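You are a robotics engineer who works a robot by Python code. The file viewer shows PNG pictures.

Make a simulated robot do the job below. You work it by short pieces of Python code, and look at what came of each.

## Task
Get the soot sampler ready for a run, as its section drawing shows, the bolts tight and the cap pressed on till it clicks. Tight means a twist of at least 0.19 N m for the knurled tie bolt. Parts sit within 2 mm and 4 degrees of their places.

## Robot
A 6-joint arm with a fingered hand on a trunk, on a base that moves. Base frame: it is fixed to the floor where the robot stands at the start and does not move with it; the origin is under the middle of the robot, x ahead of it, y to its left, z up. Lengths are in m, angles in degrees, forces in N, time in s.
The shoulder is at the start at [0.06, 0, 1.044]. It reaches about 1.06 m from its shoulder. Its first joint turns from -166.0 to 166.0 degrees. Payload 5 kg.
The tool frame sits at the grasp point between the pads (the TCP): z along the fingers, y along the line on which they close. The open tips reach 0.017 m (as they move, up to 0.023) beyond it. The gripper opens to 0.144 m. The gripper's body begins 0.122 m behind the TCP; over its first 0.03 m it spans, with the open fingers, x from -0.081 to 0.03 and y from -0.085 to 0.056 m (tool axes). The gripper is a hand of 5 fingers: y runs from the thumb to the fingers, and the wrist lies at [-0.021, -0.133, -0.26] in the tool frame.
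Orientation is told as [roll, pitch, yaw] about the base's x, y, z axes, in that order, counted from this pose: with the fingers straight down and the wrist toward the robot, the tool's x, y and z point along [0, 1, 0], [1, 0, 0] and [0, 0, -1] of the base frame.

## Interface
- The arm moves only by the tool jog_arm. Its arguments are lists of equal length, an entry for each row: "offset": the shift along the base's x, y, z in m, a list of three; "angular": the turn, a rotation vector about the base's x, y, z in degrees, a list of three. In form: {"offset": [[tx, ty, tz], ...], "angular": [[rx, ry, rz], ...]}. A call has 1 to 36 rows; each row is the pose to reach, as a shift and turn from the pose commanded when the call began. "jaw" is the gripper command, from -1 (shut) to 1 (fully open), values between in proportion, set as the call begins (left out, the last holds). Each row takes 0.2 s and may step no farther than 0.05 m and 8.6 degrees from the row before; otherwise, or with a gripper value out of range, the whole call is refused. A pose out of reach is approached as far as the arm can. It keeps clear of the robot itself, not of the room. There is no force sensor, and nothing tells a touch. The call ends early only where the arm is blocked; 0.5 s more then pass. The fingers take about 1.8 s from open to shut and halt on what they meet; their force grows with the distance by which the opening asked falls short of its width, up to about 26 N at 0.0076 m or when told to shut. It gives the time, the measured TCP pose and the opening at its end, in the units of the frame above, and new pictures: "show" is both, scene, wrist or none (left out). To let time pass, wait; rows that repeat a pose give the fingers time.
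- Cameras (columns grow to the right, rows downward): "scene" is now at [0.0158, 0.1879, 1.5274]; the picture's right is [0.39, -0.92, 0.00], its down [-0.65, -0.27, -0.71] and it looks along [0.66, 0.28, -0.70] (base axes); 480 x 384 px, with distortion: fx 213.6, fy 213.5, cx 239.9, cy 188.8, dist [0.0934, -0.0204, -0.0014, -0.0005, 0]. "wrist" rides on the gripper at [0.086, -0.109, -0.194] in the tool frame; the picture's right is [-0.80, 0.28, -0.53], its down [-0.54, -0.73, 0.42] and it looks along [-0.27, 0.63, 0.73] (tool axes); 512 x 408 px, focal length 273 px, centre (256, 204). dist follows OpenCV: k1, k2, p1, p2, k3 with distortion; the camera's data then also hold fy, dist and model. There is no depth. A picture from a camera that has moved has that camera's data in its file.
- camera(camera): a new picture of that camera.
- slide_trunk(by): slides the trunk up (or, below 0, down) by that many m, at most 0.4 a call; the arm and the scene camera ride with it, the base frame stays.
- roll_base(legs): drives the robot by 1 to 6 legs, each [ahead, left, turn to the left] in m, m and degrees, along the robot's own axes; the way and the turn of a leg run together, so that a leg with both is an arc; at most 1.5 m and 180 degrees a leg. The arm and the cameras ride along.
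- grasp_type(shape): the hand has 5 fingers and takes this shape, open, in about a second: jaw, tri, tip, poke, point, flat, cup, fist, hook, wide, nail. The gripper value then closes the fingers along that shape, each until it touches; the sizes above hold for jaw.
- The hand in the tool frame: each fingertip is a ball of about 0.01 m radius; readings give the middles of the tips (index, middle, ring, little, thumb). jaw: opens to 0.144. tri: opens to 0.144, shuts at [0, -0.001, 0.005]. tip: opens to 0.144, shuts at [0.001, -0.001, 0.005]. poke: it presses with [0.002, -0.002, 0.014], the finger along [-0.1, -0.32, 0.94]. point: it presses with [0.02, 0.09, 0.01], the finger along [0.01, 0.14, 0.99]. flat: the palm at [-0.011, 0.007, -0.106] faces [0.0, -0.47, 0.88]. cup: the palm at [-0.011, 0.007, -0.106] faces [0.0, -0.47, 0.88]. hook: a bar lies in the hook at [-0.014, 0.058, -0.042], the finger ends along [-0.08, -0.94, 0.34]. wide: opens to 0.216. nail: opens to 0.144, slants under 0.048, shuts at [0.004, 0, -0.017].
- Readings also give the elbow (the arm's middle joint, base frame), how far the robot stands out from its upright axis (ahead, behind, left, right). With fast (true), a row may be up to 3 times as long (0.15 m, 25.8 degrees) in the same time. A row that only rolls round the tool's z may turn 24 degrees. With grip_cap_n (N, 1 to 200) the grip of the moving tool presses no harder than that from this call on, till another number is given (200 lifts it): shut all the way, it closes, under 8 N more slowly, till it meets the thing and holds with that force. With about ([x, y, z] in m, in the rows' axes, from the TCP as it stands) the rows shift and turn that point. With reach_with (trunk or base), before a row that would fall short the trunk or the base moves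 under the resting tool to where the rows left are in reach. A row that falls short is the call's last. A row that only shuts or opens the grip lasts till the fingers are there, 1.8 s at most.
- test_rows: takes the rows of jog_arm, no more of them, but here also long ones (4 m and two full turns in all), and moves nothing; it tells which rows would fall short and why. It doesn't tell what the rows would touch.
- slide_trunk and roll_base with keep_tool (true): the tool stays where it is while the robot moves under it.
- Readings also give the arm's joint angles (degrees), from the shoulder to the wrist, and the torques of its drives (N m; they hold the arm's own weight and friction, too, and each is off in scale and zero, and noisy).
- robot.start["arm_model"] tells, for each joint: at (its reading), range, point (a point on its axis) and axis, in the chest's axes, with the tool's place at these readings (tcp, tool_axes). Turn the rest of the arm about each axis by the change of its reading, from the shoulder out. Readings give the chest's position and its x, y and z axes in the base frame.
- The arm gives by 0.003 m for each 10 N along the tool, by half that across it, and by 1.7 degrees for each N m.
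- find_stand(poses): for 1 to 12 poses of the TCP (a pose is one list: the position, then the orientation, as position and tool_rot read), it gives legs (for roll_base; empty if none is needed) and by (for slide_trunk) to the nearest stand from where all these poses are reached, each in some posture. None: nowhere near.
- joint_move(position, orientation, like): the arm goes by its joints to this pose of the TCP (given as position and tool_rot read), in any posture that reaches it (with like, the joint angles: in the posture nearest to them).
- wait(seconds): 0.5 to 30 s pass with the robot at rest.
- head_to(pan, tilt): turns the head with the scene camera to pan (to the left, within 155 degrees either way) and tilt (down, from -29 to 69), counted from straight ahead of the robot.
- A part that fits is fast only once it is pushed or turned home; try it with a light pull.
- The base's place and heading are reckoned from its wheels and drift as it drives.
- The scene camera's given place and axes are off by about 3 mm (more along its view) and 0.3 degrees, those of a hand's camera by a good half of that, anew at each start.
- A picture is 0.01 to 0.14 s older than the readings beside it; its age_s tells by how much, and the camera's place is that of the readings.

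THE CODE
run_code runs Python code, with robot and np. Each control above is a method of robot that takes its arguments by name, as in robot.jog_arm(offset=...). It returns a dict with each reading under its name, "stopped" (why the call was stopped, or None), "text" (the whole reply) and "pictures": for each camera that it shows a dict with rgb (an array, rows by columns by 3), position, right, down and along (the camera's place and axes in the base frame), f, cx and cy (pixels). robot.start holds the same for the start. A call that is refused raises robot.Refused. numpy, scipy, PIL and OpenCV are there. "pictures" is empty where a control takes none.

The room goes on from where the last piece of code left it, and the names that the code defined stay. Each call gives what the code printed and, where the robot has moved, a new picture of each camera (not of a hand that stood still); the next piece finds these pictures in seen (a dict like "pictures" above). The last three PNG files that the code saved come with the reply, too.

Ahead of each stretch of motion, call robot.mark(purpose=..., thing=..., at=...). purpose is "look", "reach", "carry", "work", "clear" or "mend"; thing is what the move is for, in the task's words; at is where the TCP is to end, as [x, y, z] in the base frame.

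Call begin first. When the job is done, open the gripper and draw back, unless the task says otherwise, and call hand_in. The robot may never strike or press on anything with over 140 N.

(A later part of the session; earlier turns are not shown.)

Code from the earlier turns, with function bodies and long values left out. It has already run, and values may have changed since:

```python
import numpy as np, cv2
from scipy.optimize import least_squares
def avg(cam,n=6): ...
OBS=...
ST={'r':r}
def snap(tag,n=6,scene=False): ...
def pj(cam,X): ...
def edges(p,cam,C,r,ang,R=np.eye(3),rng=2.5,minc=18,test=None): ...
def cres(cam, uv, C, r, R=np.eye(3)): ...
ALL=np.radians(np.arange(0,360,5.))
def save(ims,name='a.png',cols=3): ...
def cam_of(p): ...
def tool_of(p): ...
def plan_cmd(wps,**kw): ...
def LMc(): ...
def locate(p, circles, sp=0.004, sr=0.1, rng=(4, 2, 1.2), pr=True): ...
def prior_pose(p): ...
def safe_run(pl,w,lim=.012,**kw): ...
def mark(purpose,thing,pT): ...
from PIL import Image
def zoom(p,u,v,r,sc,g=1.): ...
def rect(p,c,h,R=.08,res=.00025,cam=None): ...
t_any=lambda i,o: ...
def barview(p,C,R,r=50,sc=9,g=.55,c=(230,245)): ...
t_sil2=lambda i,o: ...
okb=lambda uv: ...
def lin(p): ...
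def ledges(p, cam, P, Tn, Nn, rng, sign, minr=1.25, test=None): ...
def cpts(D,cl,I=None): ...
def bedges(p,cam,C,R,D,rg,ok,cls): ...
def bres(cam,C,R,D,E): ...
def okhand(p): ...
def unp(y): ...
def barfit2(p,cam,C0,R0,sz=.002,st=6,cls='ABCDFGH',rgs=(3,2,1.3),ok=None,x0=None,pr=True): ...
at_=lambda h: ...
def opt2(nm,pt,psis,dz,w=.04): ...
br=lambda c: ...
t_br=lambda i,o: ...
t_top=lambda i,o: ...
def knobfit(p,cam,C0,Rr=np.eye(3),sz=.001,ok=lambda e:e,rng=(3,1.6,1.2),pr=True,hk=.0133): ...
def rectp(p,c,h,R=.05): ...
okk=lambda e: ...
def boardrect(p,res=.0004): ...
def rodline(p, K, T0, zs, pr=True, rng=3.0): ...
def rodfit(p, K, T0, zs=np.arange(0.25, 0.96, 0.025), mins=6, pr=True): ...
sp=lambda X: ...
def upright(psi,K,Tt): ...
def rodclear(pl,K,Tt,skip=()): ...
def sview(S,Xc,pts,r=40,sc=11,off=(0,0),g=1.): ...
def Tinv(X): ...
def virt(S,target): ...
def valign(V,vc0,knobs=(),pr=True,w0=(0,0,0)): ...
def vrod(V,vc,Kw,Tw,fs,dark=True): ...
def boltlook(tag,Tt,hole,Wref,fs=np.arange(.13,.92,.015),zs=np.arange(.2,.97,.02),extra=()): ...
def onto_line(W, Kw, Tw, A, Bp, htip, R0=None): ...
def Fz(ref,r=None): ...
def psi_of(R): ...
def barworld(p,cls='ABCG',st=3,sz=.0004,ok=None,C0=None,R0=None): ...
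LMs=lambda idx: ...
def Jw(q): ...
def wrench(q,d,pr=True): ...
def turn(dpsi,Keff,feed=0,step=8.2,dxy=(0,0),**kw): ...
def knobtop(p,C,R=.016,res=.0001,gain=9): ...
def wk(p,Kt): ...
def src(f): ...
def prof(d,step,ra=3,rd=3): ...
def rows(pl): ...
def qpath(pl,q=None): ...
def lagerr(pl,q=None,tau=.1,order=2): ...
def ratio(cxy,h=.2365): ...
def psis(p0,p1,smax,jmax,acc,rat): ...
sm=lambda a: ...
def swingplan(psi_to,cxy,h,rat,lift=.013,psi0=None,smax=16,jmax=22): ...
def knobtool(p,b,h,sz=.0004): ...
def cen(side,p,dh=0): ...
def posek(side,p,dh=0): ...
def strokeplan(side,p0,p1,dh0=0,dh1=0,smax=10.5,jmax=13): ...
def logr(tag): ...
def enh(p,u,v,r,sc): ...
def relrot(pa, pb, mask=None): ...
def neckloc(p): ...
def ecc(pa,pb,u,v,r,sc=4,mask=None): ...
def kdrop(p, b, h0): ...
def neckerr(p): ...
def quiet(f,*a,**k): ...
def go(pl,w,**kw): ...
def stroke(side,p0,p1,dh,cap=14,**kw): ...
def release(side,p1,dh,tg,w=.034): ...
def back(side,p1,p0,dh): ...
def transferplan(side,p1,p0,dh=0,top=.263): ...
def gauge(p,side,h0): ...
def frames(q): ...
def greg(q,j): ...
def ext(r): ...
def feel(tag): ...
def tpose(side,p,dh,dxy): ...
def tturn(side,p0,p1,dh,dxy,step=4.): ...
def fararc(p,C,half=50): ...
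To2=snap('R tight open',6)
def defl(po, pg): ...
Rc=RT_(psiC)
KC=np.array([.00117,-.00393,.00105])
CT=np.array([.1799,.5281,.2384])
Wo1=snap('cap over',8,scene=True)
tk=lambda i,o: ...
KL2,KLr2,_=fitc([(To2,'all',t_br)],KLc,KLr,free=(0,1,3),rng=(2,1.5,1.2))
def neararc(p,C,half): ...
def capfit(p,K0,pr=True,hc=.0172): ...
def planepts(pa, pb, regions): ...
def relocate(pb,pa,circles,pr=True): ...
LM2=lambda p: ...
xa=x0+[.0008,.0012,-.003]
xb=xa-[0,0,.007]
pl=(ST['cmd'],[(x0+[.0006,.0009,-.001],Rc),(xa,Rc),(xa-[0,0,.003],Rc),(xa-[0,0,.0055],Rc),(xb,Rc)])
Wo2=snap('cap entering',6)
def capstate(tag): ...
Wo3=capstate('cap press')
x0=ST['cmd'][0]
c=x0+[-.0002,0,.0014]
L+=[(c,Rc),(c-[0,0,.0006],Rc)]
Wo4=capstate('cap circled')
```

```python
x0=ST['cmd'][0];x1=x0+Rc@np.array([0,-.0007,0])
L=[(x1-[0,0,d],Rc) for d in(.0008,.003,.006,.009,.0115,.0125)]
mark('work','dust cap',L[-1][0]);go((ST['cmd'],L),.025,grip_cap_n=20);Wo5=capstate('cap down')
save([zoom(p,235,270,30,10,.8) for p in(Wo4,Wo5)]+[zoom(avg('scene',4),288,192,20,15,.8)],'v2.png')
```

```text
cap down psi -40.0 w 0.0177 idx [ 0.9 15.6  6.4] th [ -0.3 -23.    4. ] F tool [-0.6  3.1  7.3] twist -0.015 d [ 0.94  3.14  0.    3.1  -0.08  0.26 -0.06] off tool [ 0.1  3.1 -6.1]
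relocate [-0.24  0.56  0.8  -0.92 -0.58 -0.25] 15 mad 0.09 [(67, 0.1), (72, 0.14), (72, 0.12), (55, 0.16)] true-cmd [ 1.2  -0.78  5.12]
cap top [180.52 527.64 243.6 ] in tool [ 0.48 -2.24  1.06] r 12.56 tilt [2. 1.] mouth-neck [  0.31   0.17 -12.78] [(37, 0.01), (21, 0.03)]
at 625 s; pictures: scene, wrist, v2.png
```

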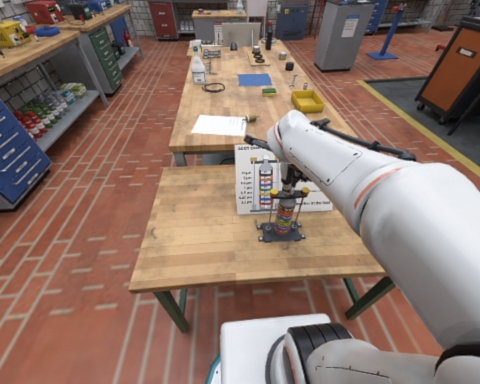

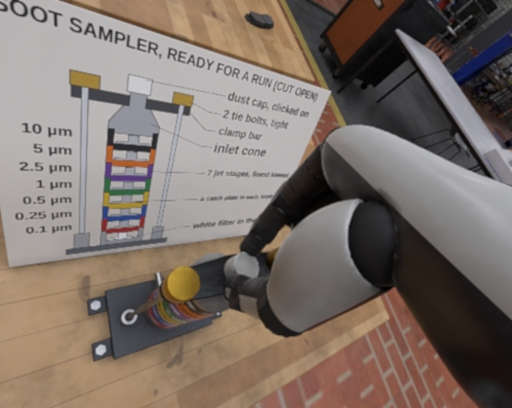

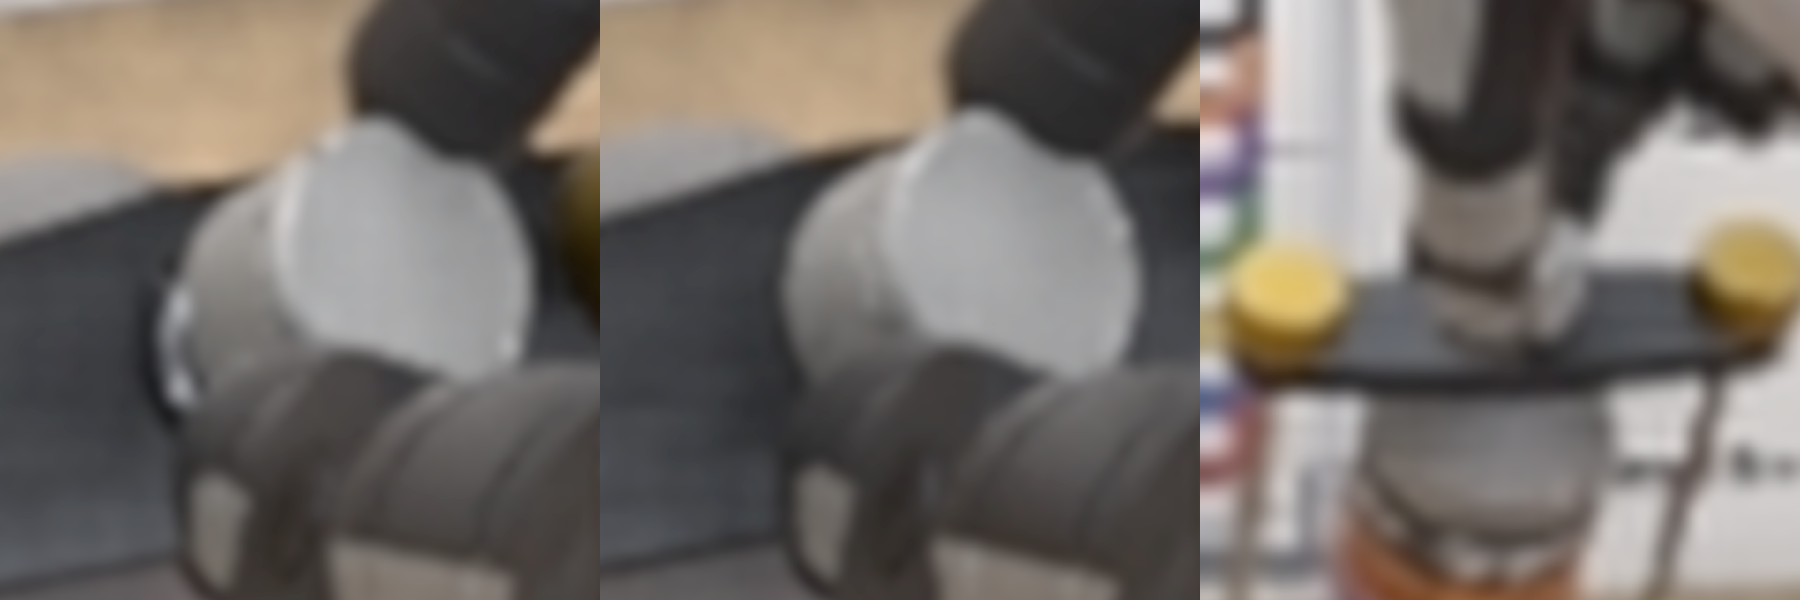

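```python
x0=ST['cmd'][0];x1=x0+Rc@np.array([0,-.001,0])
L=[(x1-[0,0,d],Rc) for d in(.001,.003,.005,.006)]
mark('work','dust cap',L[-1][0]);go((ST['cmd'],L),.025,grip_cap_n=200);Wo6=capstate('cap pressed')
def captop(p,pr=True):
    # height of the cap's top with its axis held on the neck's
    cam=cam_of(p);x,R=tool_of(p);C,r_,Rr,Ee=quiet(capfit,p,KC);d=(cam[0]-C);t=np.dot(CT[:2]-C[:2],d[:2])/np.dot(d[:2],d[:2]);C2=C+d*t;print(p['tag'],'cap top on axis %.2f'%(C2[2]*1e3),'across %.2f'%(np.linalg.norm((C2-CT)[:2])*1e3),'below tcp %.2f'%((x[2]-C2[2])*1e3));return C2
for p in(Wo2,Wo3,Wo4,Wo5,Wo6): captop(p)
save([zoom(p,235,270,30,10,.8) for p in(Wo5,Wo6)]+[zoom(avg('scene',4),288,192,20,15,.8)],'v3.png')
```

```text
cap pressed psi -40.0 w 0.0178 idx [ 2.1 15.3  6.2] th [ -0.3 -22.4   4.4] F tool [ 0.7  2.1 14. ] twist 0.060 d [ 0.87  5.58  0.    6.66  0.75  0.68 -0.15] off tool [  0.9   0.6 -10. ]
relocate [-0.26  0.32  0.55 -0.39 -0.61  0.08] 15 mad 0.14 [(66, 0.1), (72, 0.14), (72, 0.13), (54, 0.2)] true-cmd [ 2.14 -1.04  9.18]
cap top [180.61 527.78 241.66] in tool [ 0.22 -2.15  1.06] r 12.47 tilt [-0.7 -0.4] mouth-neck [  0.83  -0.53 -14.74] [(36, 0.04), (22, 0.01)]
cap entering cap top on axis 256.04 across 0.14 below tcp 0.53
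cap press cap top on axis 255.58 across 0.26 below tcp 0.59
cap circled cap top on axis 252.47 across 0.75 below tcp 1.93
cap down cap top on axis 244.43 across 0.52 below tcp 0.24
cap pressed cap top on axis 242.32 across 0.63 below tcp 0.42
at 626 s; pictures: scene, wrist, v3.png
```

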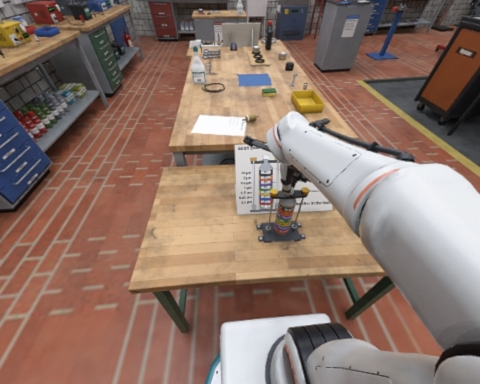

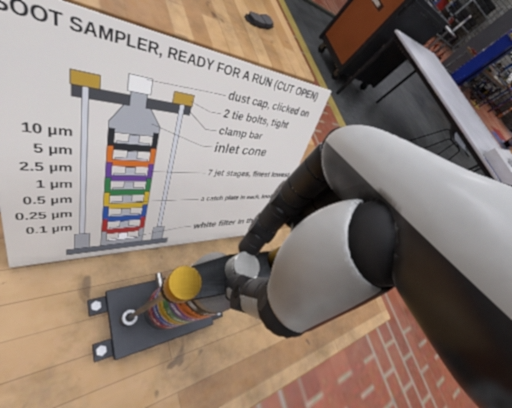

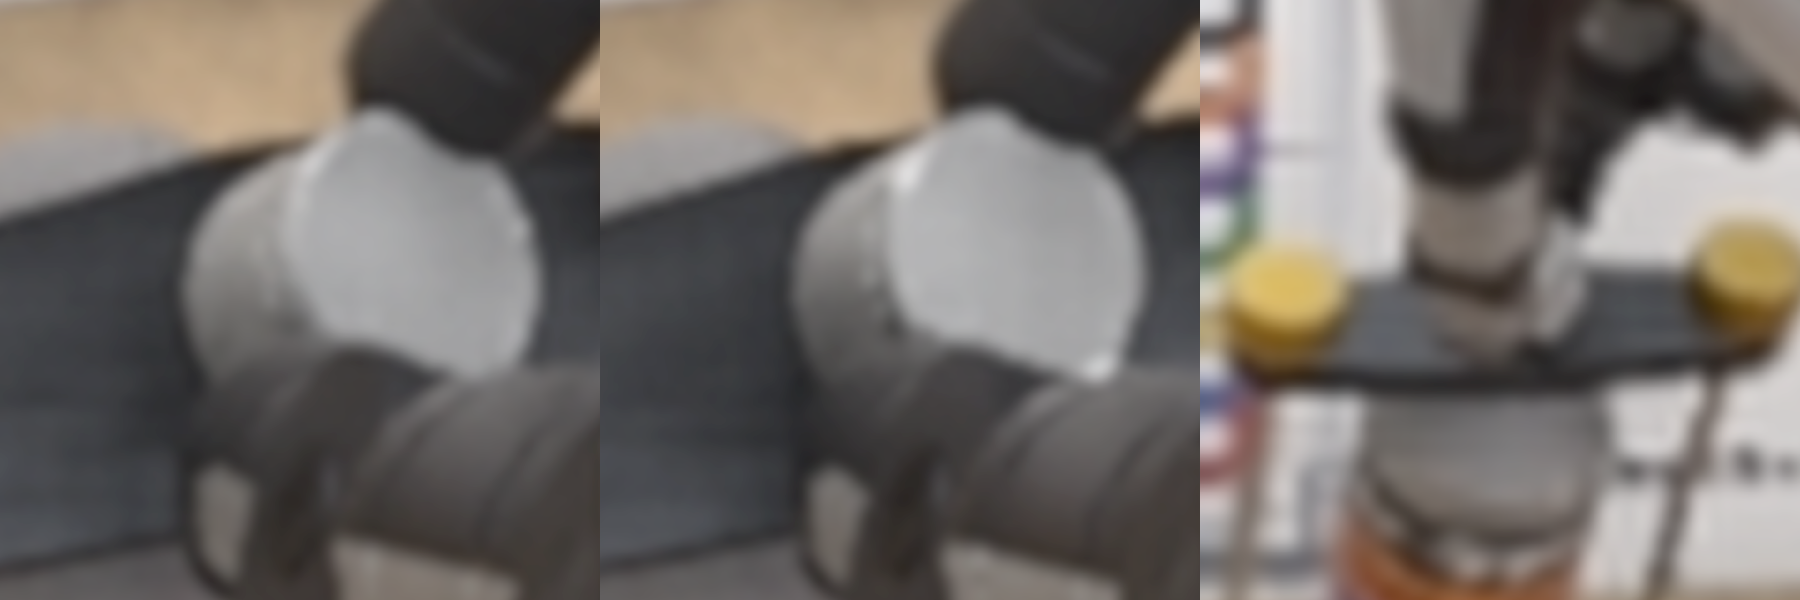

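```python
x0=ST['cmd'][0];x1=x0+Rc@np.array([-.0003,-.0007,0])
L=[(x1-[0,0,d],Rc) for d in(.0015,.0035,.0045)]
mark('work','dust cap',L[-1][0]+[0,0,.012]);go((ST['cmd'],L),.025);Wo7=capstate('cap pressed 2');captop(Wo7)
save([zoom(p,235,270,30,10,.8) for p in(Wo5,Wo6,Wo7)],'v4.png')
```

```text
cap pressed 2 psi -40.0 w 0.0175 idx [ 0.9 16.5  4.6] th [ -1.9 -22.4   3.9] F tool [-0.6  1.1 19.5] twist -0.039 d [ 0.61  8.13  0.   10.13  1.1   1.55 -0.23] off tool [  1.5   2.4 -12.5]
relocate [-0.4   0.61  0.72 -1.09 -0.89  0.22] 12 mad 0.09 [(66, 0.1), (72, 0.13), (72, 0.14), (53, 0.19)] true-cmd [ 3.25 -0.93 11.75]
cap top [180.33 526.55 239.72] in tool [-1.4  -1.66  1.06] r 12.71 tilt [-0.8 -1.4] mouth-neck [  0.85  -1.8  -16.67] [(30, 0.03), (22, 0.03)]
cap pressed 2 cap top on axis 242.00 across 0.11 below tcp -1.19
at 627 s; pictures: scene, wrist, v4.png
```

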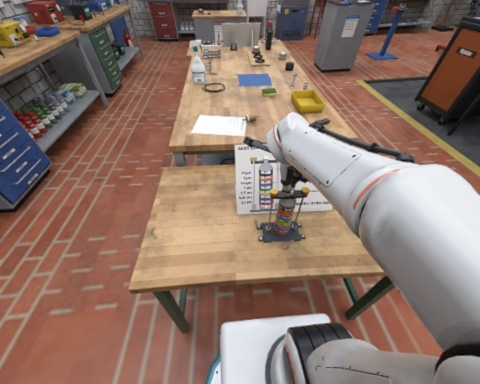

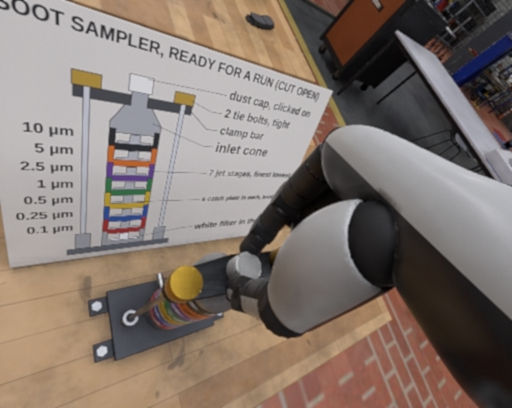

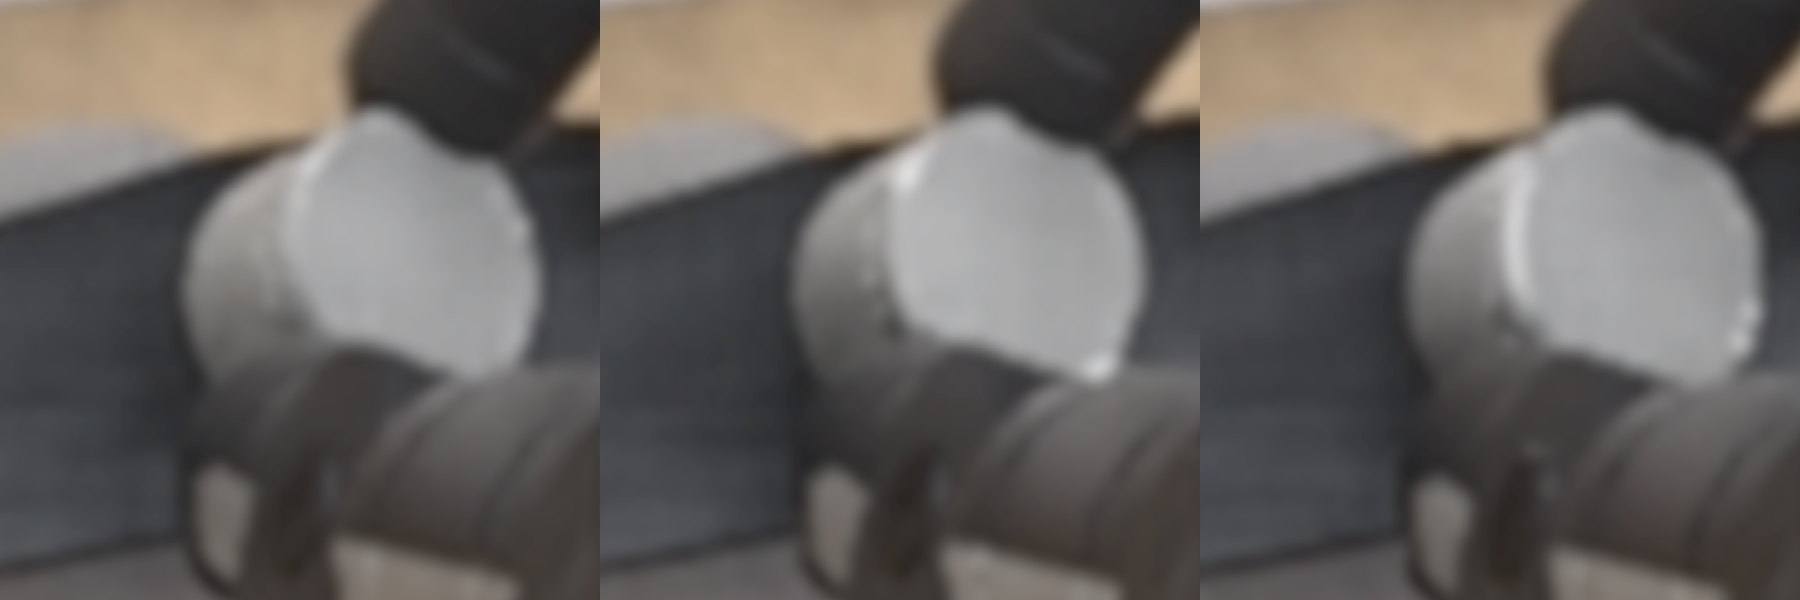

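```python
x0=ST['cmd'][0];L=[(x0+np.array([.0018,.0002,0])*min(1,d/.011)+[0,0,d],Rc) for d in(.003,.007,.010,.012,.013)]
mark('work','dust cap',L[-1][0]);go((ST['cmd'],L),.025);Wo8=capstate('cap pulled');captop(Wo8)
save([zoom(p,235,270,30,10,.8) for p in(Wo6,Wo7,Wo8)],'v5.png')
```

```text
cap pulled psi -40.0 w 0.0168 idx [ 1.7 16.9  6.5] th [ -1.4 -23.    4.1] F tool [ 1.9 -0.1 -2.6] twist 0.028 d [-0.78 -1.38  0.   -1.52  0.09 -0.51  0.11] off tool [ 0.4  0.7 -1.7]
relocate [-0.34  0.51  0.66 -0.83 -0.91 -0.  ] 11 mad 0.12 [(66, 0.13), (72, 0.13), (72, 0.12), (54, 0.21)] true-cmd [ 1.57 -1.37  1.3 ]
cap top [180.08 527.57 242.28] in tool [-0.67 -2.74  1.06] r 12.44 tilt [ 3.  -0.9] mouth-neck [  0.48   0.39 -14.09] [(36, -0.02), (21, 0.03)]
cap pulled cap top on axis 243.08 across 0.08 below tcp 0.27
at 628 s; pictures: scene, wrist, v5.png
```

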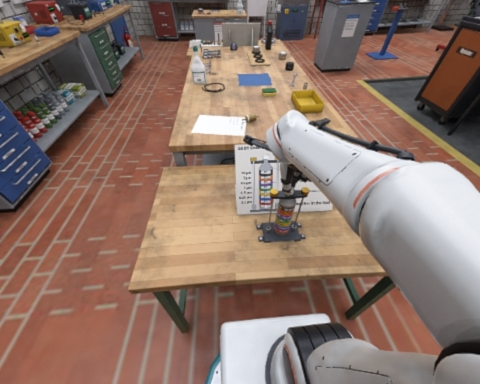

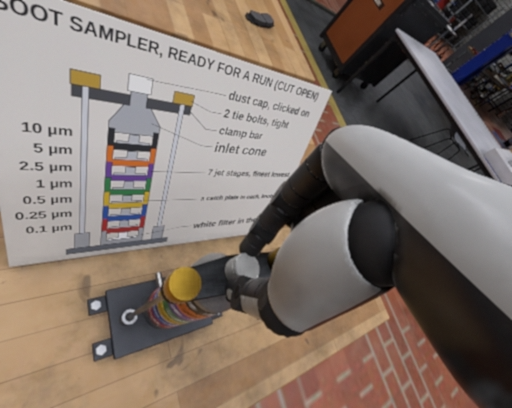

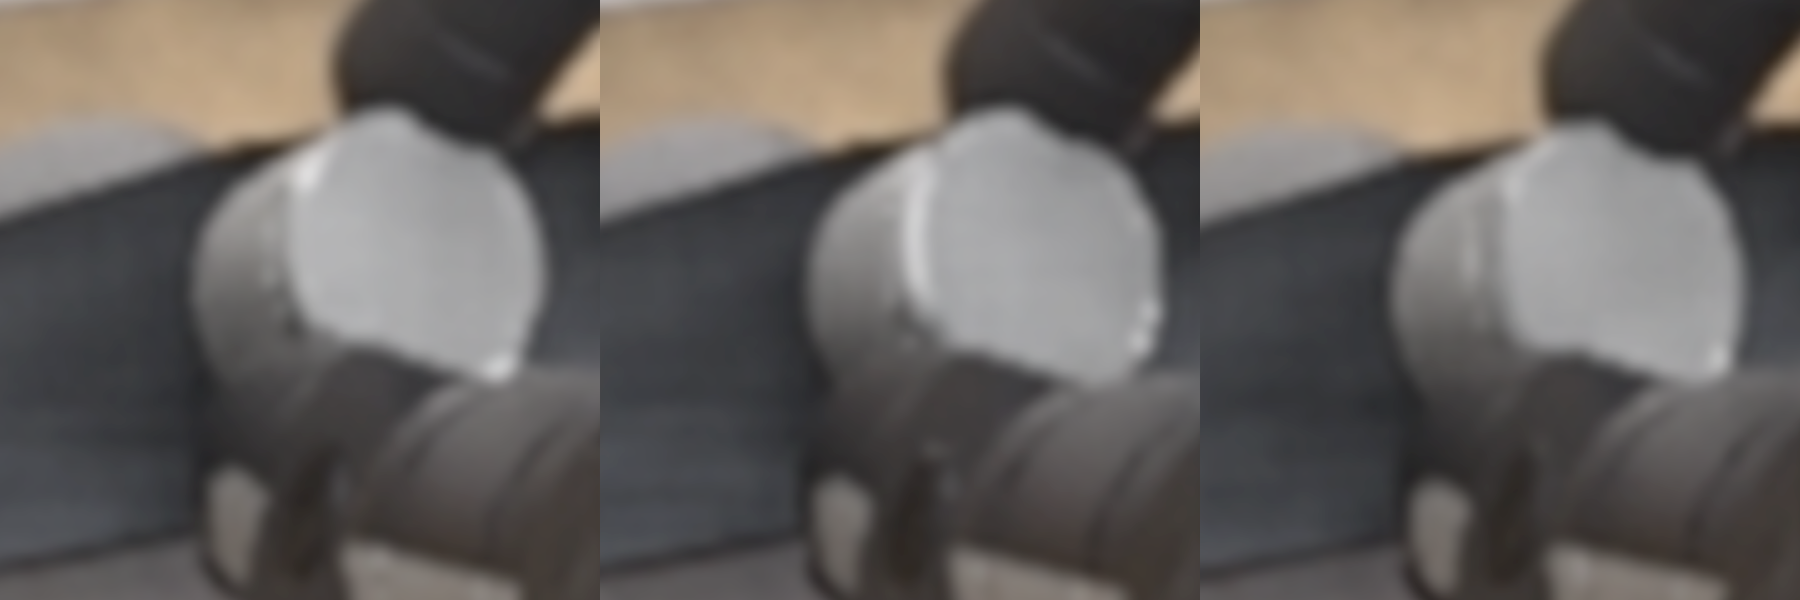

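```python
x0=ST['cmd'][0];x1=x0+Rc@np.array([-.0005,0,0]);go((ST['cmd'],[(x1+[0,0,.0012],Rc),(x1+[0,0,.002],Rc)]),.025);Wo9=capstate('cap pulled 2');captop(Wo9)
save([zoom(p,235,270,30,10,.8) for p in(Wo7,Wo8,Wo9)],'v6.png')
```

```text
cap pulled 2 psi -40.0 w 0.0165 idx [ 1.7 16.9  6.5] th [ -1.4 -23.    4.1] F tool [ 1.4 -1.2 -6.6] twist 0.059 d [-0.41 -2.72  0.   -3.68 -0.07 -0.63  0.09] off tool [ 0.8  0.6 -0.1]
relocate [-0.35  0.6   0.75 -1.01 -0.94 -0.2 ] 14 mad 0.12 [(67, 0.1), (72, 0.13), (72, 0.11), (53, 0.16)] true-cmd [ 1.75 -0.78 -0.06]
cap top [180.09 527.88 242.92] in tool [-0.48 -2.69  1.06] r 12.41 tilt [ 2.5 -0.8] mouth-neck [  0.45   0.57 -13.46] [(36, -0.03), (21, 0.0)]
cap pulled 2 cap top on axis 243.29 across 0.15 below tcp 0.71
at 628 s; pictures: scene, wrist, v6.png
```

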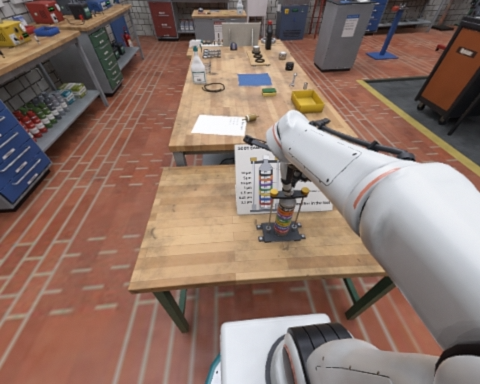

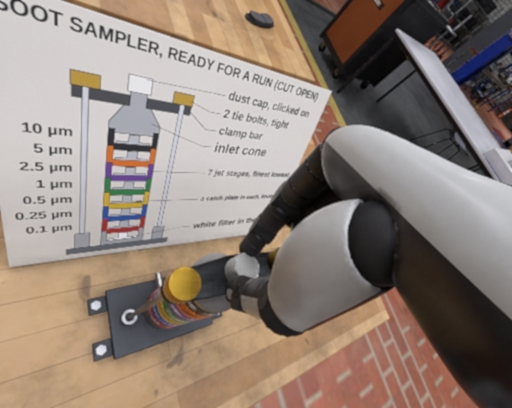

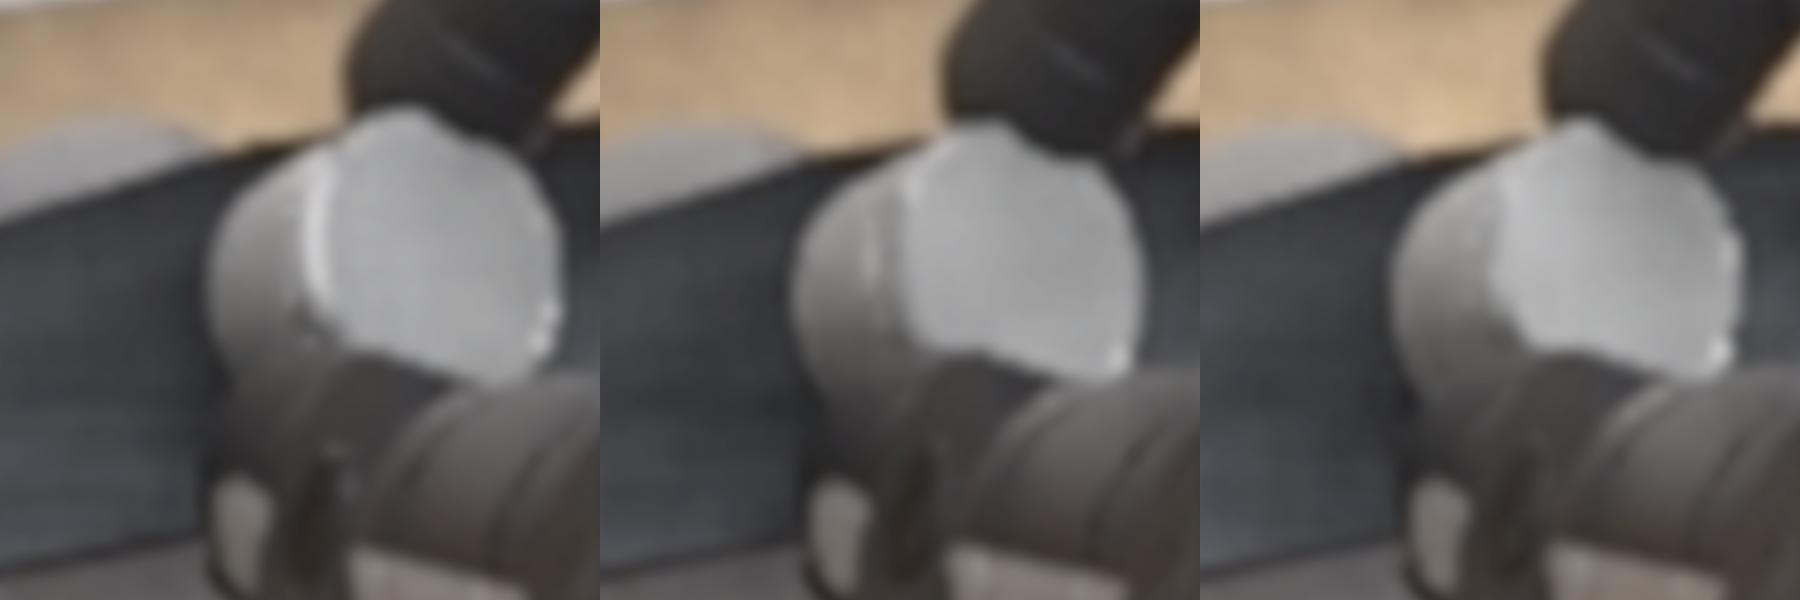

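```python
x0=ST['cmd'][0];go((ST['cmd'],[(x0-[0,0,.002],Rc),(x0-[0,0,.004],Rc)]),.025);Wo10=capstate('cap eased');captop(Wo10)
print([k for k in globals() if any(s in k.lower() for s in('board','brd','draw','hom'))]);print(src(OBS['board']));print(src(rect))
Image.fromarray(cv2.resize(Wo10['rgb'][55:175,55:215],None,fx=9,fy=9,interpolation=cv2.INTER_LANCZOS4)).save('v7.png')
```

```text
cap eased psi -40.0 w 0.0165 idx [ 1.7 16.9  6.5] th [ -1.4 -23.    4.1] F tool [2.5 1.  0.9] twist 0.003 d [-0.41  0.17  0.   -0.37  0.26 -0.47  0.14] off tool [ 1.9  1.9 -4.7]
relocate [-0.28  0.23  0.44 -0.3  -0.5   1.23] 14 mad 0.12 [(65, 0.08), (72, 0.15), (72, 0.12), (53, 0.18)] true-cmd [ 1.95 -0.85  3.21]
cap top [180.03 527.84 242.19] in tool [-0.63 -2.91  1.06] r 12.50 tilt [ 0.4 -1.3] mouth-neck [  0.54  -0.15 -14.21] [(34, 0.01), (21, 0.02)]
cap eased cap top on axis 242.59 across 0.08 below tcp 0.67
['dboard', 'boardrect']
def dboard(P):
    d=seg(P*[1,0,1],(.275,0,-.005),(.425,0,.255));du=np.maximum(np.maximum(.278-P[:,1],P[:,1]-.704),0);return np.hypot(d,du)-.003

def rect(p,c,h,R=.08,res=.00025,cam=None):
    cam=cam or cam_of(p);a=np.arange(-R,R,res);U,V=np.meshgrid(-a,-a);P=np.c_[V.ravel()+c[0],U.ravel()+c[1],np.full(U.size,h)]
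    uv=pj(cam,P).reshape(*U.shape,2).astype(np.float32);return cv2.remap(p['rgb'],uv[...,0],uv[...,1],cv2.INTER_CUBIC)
at 629 s; pictures: scene, wrist, v7.png
```

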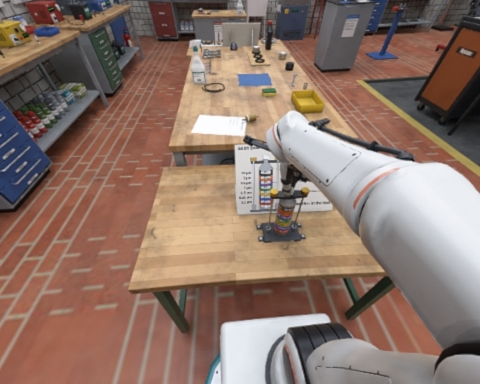

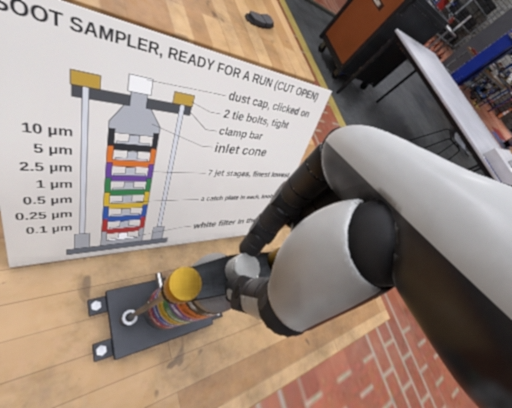

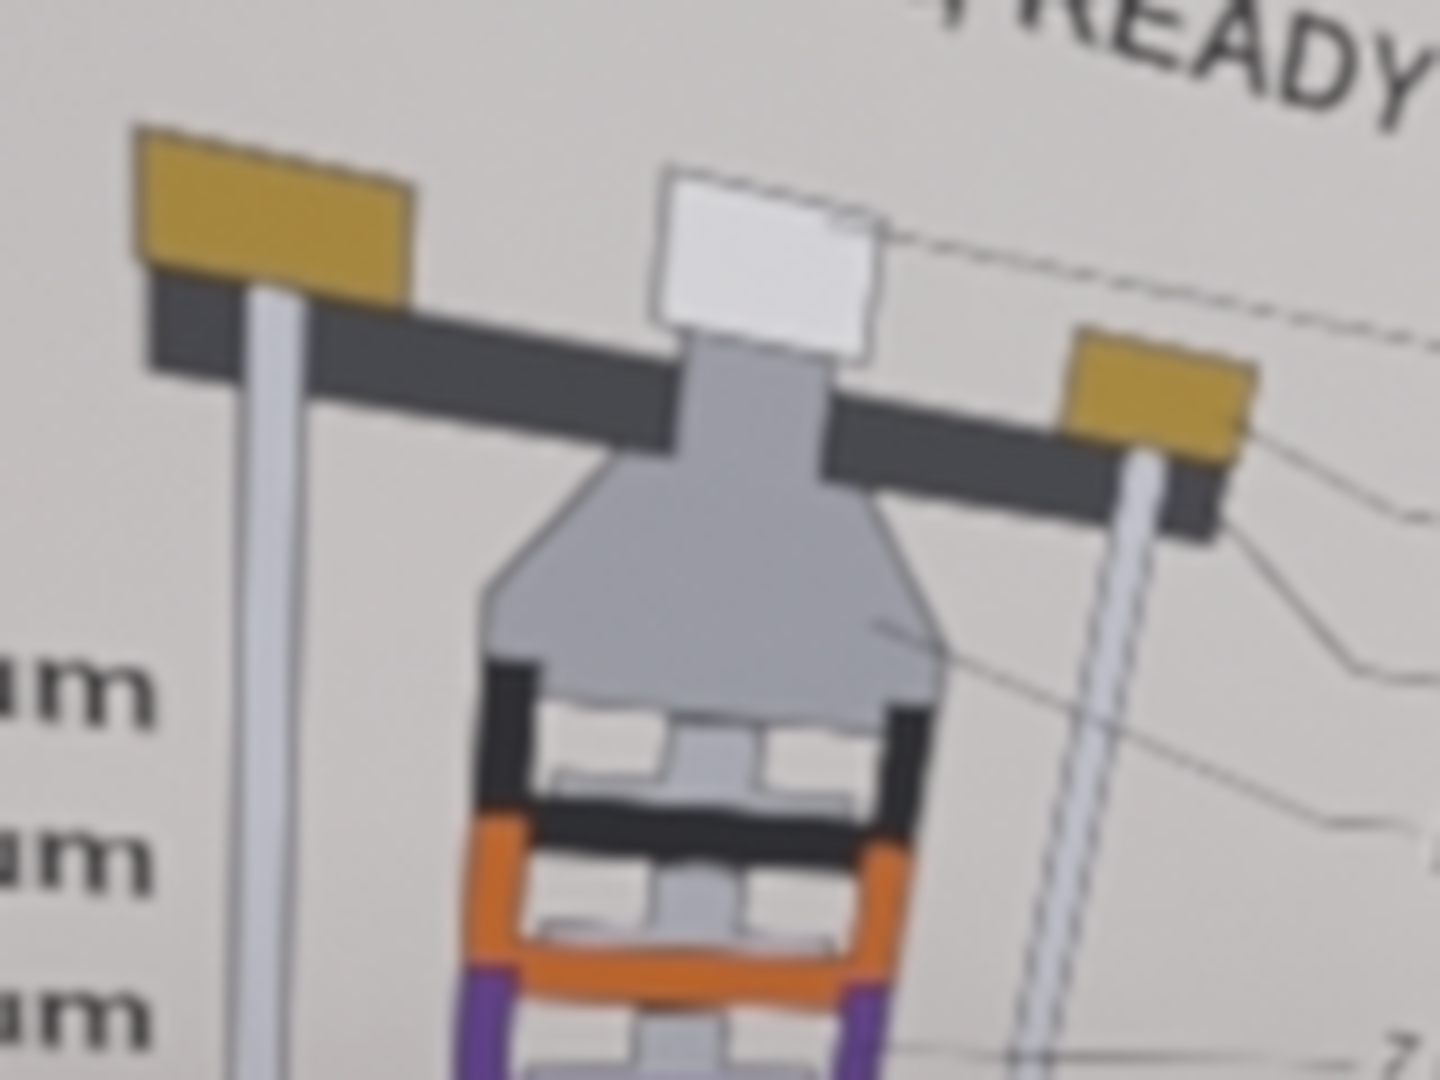

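```python
x0=ST['cmd'][0];xe=np.array([.085,.46,.35])
pl=plan_cmd([(np.r_[x0[:2],.305],Rc),(xe,Rc)],v=.15,blend=.03,acc=.25);pl=(pl[0],[(x0+[0,0,.0003],Rc),(x0+[0,0,.001],Rc)]+pl[1]);print(np.array([p for p,R in pl[1]]).round(3))
mark('clear','dust cap',xe);r=safe_run(pl,.14,jaw=1)
Wf=snap('final',8);Sf=avg('scene',8);prior_pose(Wf);locate(Wf,LMc()+[(KL2,KLr2,t_br,'all',1.)],sp=.002)
u,v=pj(cam_of(Wf),np.r_[CT[:2],.15])[0];print(u,v)
Image.fromarray(zoom(Sf,286,212,40,12,.85)).save('w1.png');Image.fromarray(zoom(Wf,u,v,90,6,.85)).save('w2.png')
```

```text
[[0.181 0.527 0.24 ]
 [0.181 0.527 0.241]
 [0.181 0.527 0.251]
 [0.181 0.527 0.272]
 [0.175 0.523 0.3  ]
 [0.156 0.51  0.317]
 [0.133 0.494 0.327]
 [0.115 0.481 0.336]
 [0.1   0.471 0.343]
 [0.09  0.464 0.348]
 [0.085 0.46  0.35 ]]
rows 11 ikerr 0.00 maxdq 5 q_end [ 14. -36.   0. 124. -38.  69.  13.] elbow max 128 q6 min 55 q7 13..46 {}
stopped None t 636.6 at [0.0974 0.4701 0.3468] err mm [12.4 10.1 -3.2] deg [-0.   -0.04 -0.2 ] w 0.1393 q [10.8, -33.9, 0.0, 123.8, -39.9, 69.0, 17.2]
fix [ 0.88 -0.69 -2.13 -3.71 -1.06  1.72] [(67, 0.12), (58, 0.12), (72, 0.12), (28, 0.33), (72, 0.08), (72, 0.13), (49, 0.12)]
118.32979033371589 250.56600740664013
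at 637 s; pictures: scene, wrist, w1.png, w2.png
```

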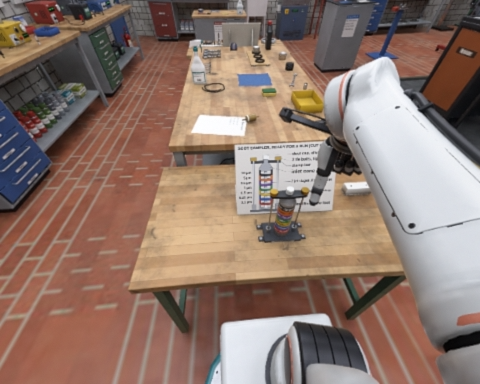

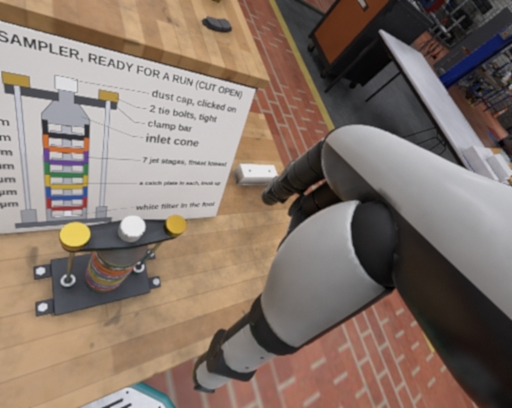

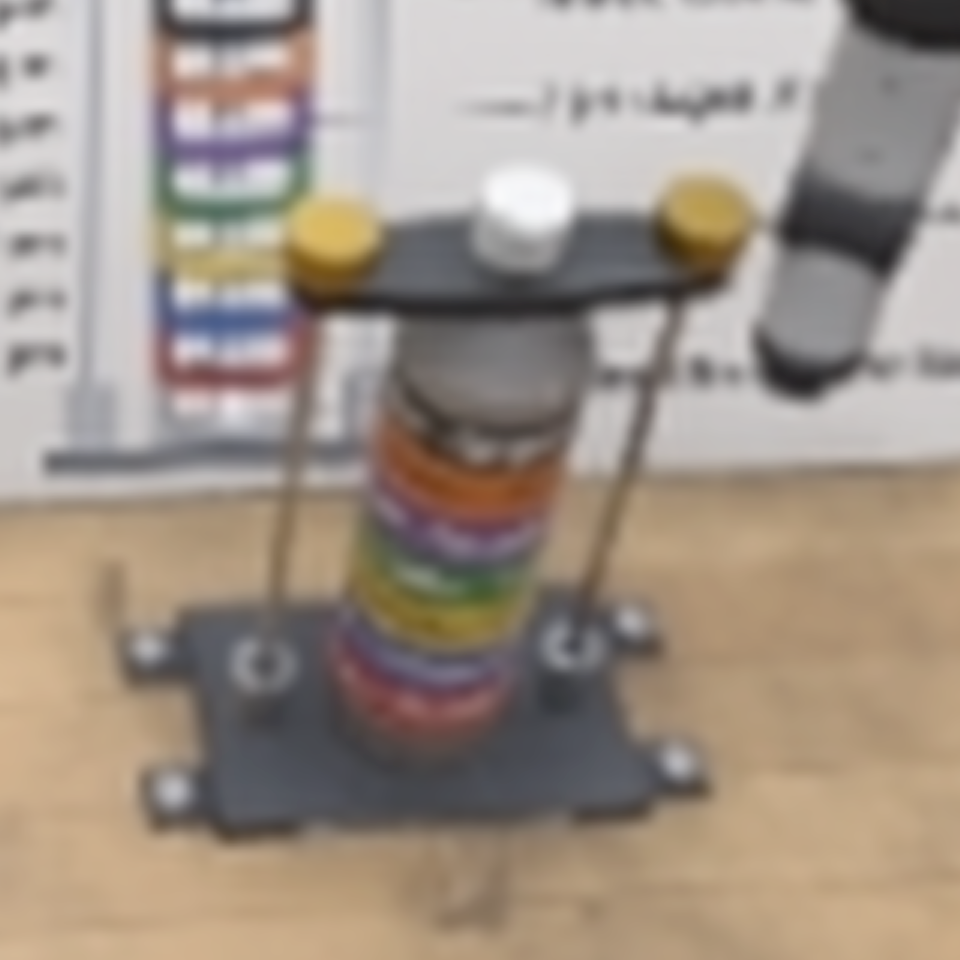

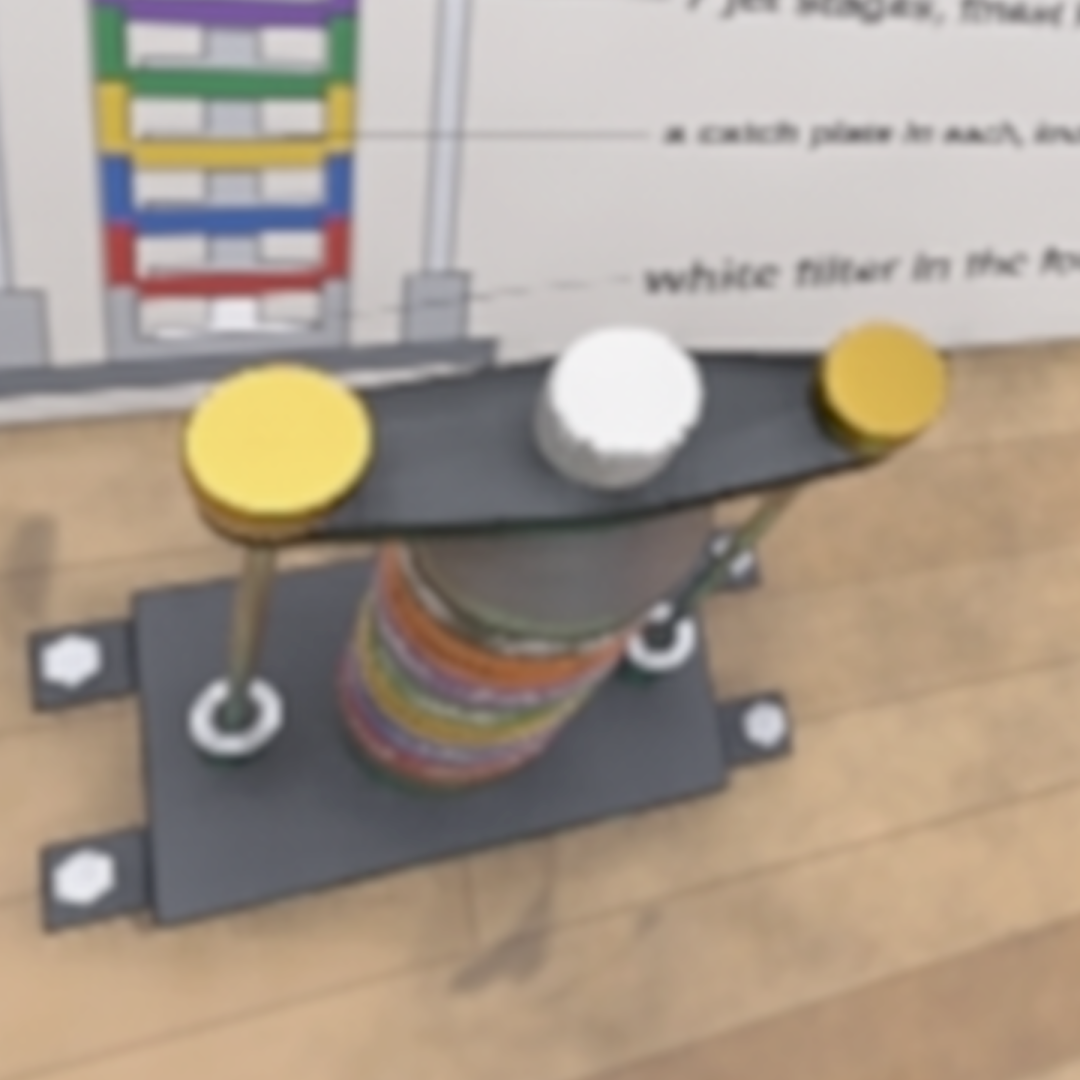

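```python
print(r['text'][:420]);print([ (k,r[k]) for k in r if 'short' in k.lower()])
cam=cam_of(Wf)
def onaxis(b,h0,r0,test):
    h=h0;rr=r0
    for rg in(2.5,1.5,1.2):
        C=np.r_[b,h];e=edges(Wf,cam,C,rr,ALL,rng=rg,minc=10,test=test)
        y=least_squares(lambda y:np.r_[cres(cam,e,y[:3]*1e-3,y[3]*1e-3),(y[:2]-np.array(b)*1e3)*1.0],np.r_[np.array(b)*1e3,h*1e3,rr*1e3],loss='soft_l1',f_scale=.3).x;h=y[2]*1e-3;rr=y[3]*1e-3
    print(y.round(2),len(e));return y
yl=onaxis([.1798,.580],.2343,.0125,t_br);yr=onaxis([.1798,.4763],.2336,.0125,t_br);yc=onaxis(CT[:2],.2425,.0122,lambda i,o:i.mean()>o.mean()+20)
print('cap over knobs %.1f mm'%(yc[2]-(yl[2]+yr[2])/2))
try: barworld(Wf)
except Exception as e: print('bar',e)
Image.fromarray(cv2.resize(Sf['rgb'],None,fx=2.4,fy=2.4,interpolation=cv2.INTER_CUBIC)).save('w3.png')
```

```text
clock: 636.6
position: [0.4236, 0.4132, 1.1396]
tool_rot: [-0.2, 0.0, -28.3]
grip_width: 0.1393
shape: tip
fingertips: [[-0.0001, 0.0811, 0.0041], [-0.0134, -0.0047, -0.0669], [-0.0355, -0.01, -0.0795], [-0.0517, -0.0115, -0.0883], [-0.0001, -0.0822, 0.0033]]
joint angles: [10.8, -33.9, 0.0, 123.8, -39.9, 69.0, 17.2]
joint torques: [-0.44, -5.37, -0.84, -18.75, -1.28, -1.97, 0.09]
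elbow: [-0.1148, 0.4469, 1.3588]
out
[]
[179.81 580.06 230.38  13.7 ] 70
[180.32 476.64 232.21  12.4 ] 53
[179.78 527.91 241.22  12.43] 72
cap over knobs 9.9 mm
final [180.46 527.39 218.97] d [ 1.13  1.35 -0.09 -0.96 -0.38  0.46] [('A', 27, -0.24, 0.43), ('B', 43, -0.01, 0.41), ('C', 48, -0.11, 0.19)]
bar need at least one array to concatenate
at 637 s; pictures: w3.png
```

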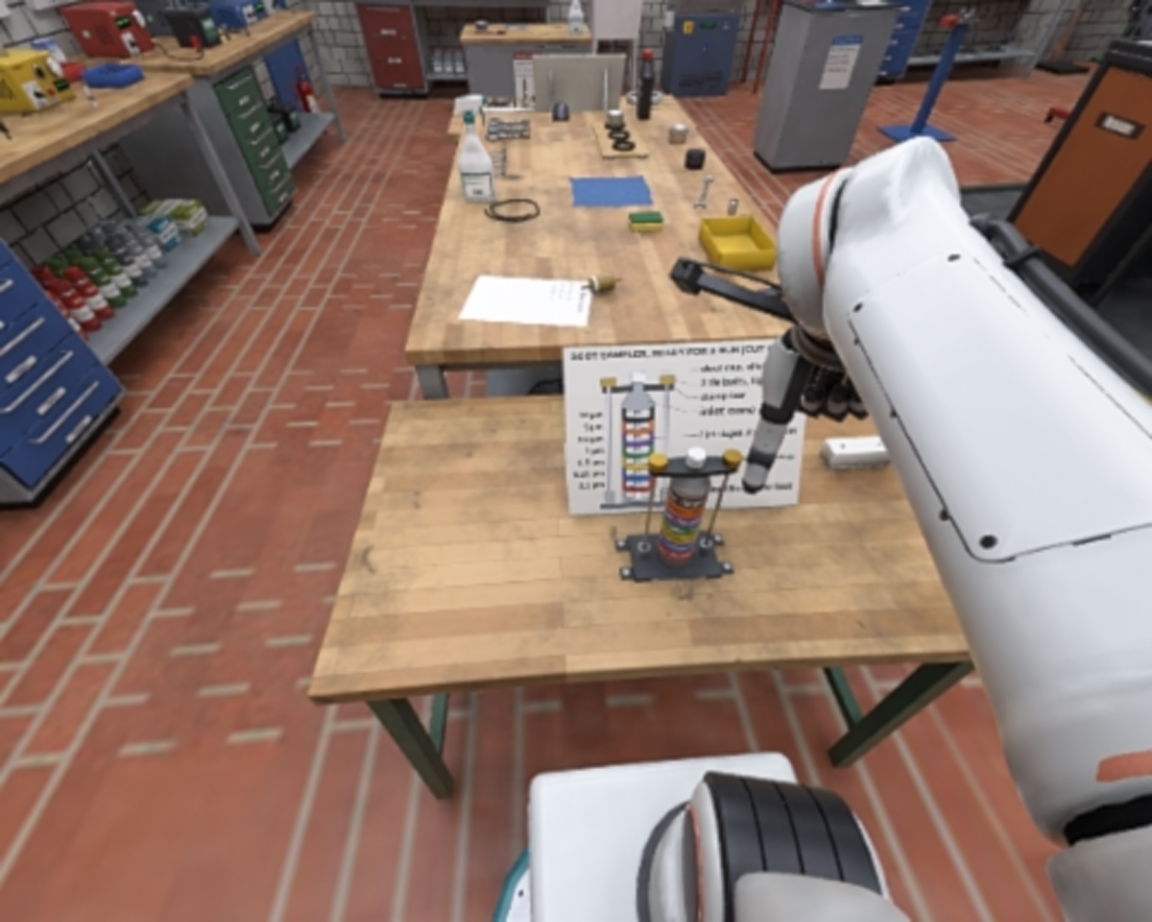

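Request:
hand_in()

```text
Handed in.
```

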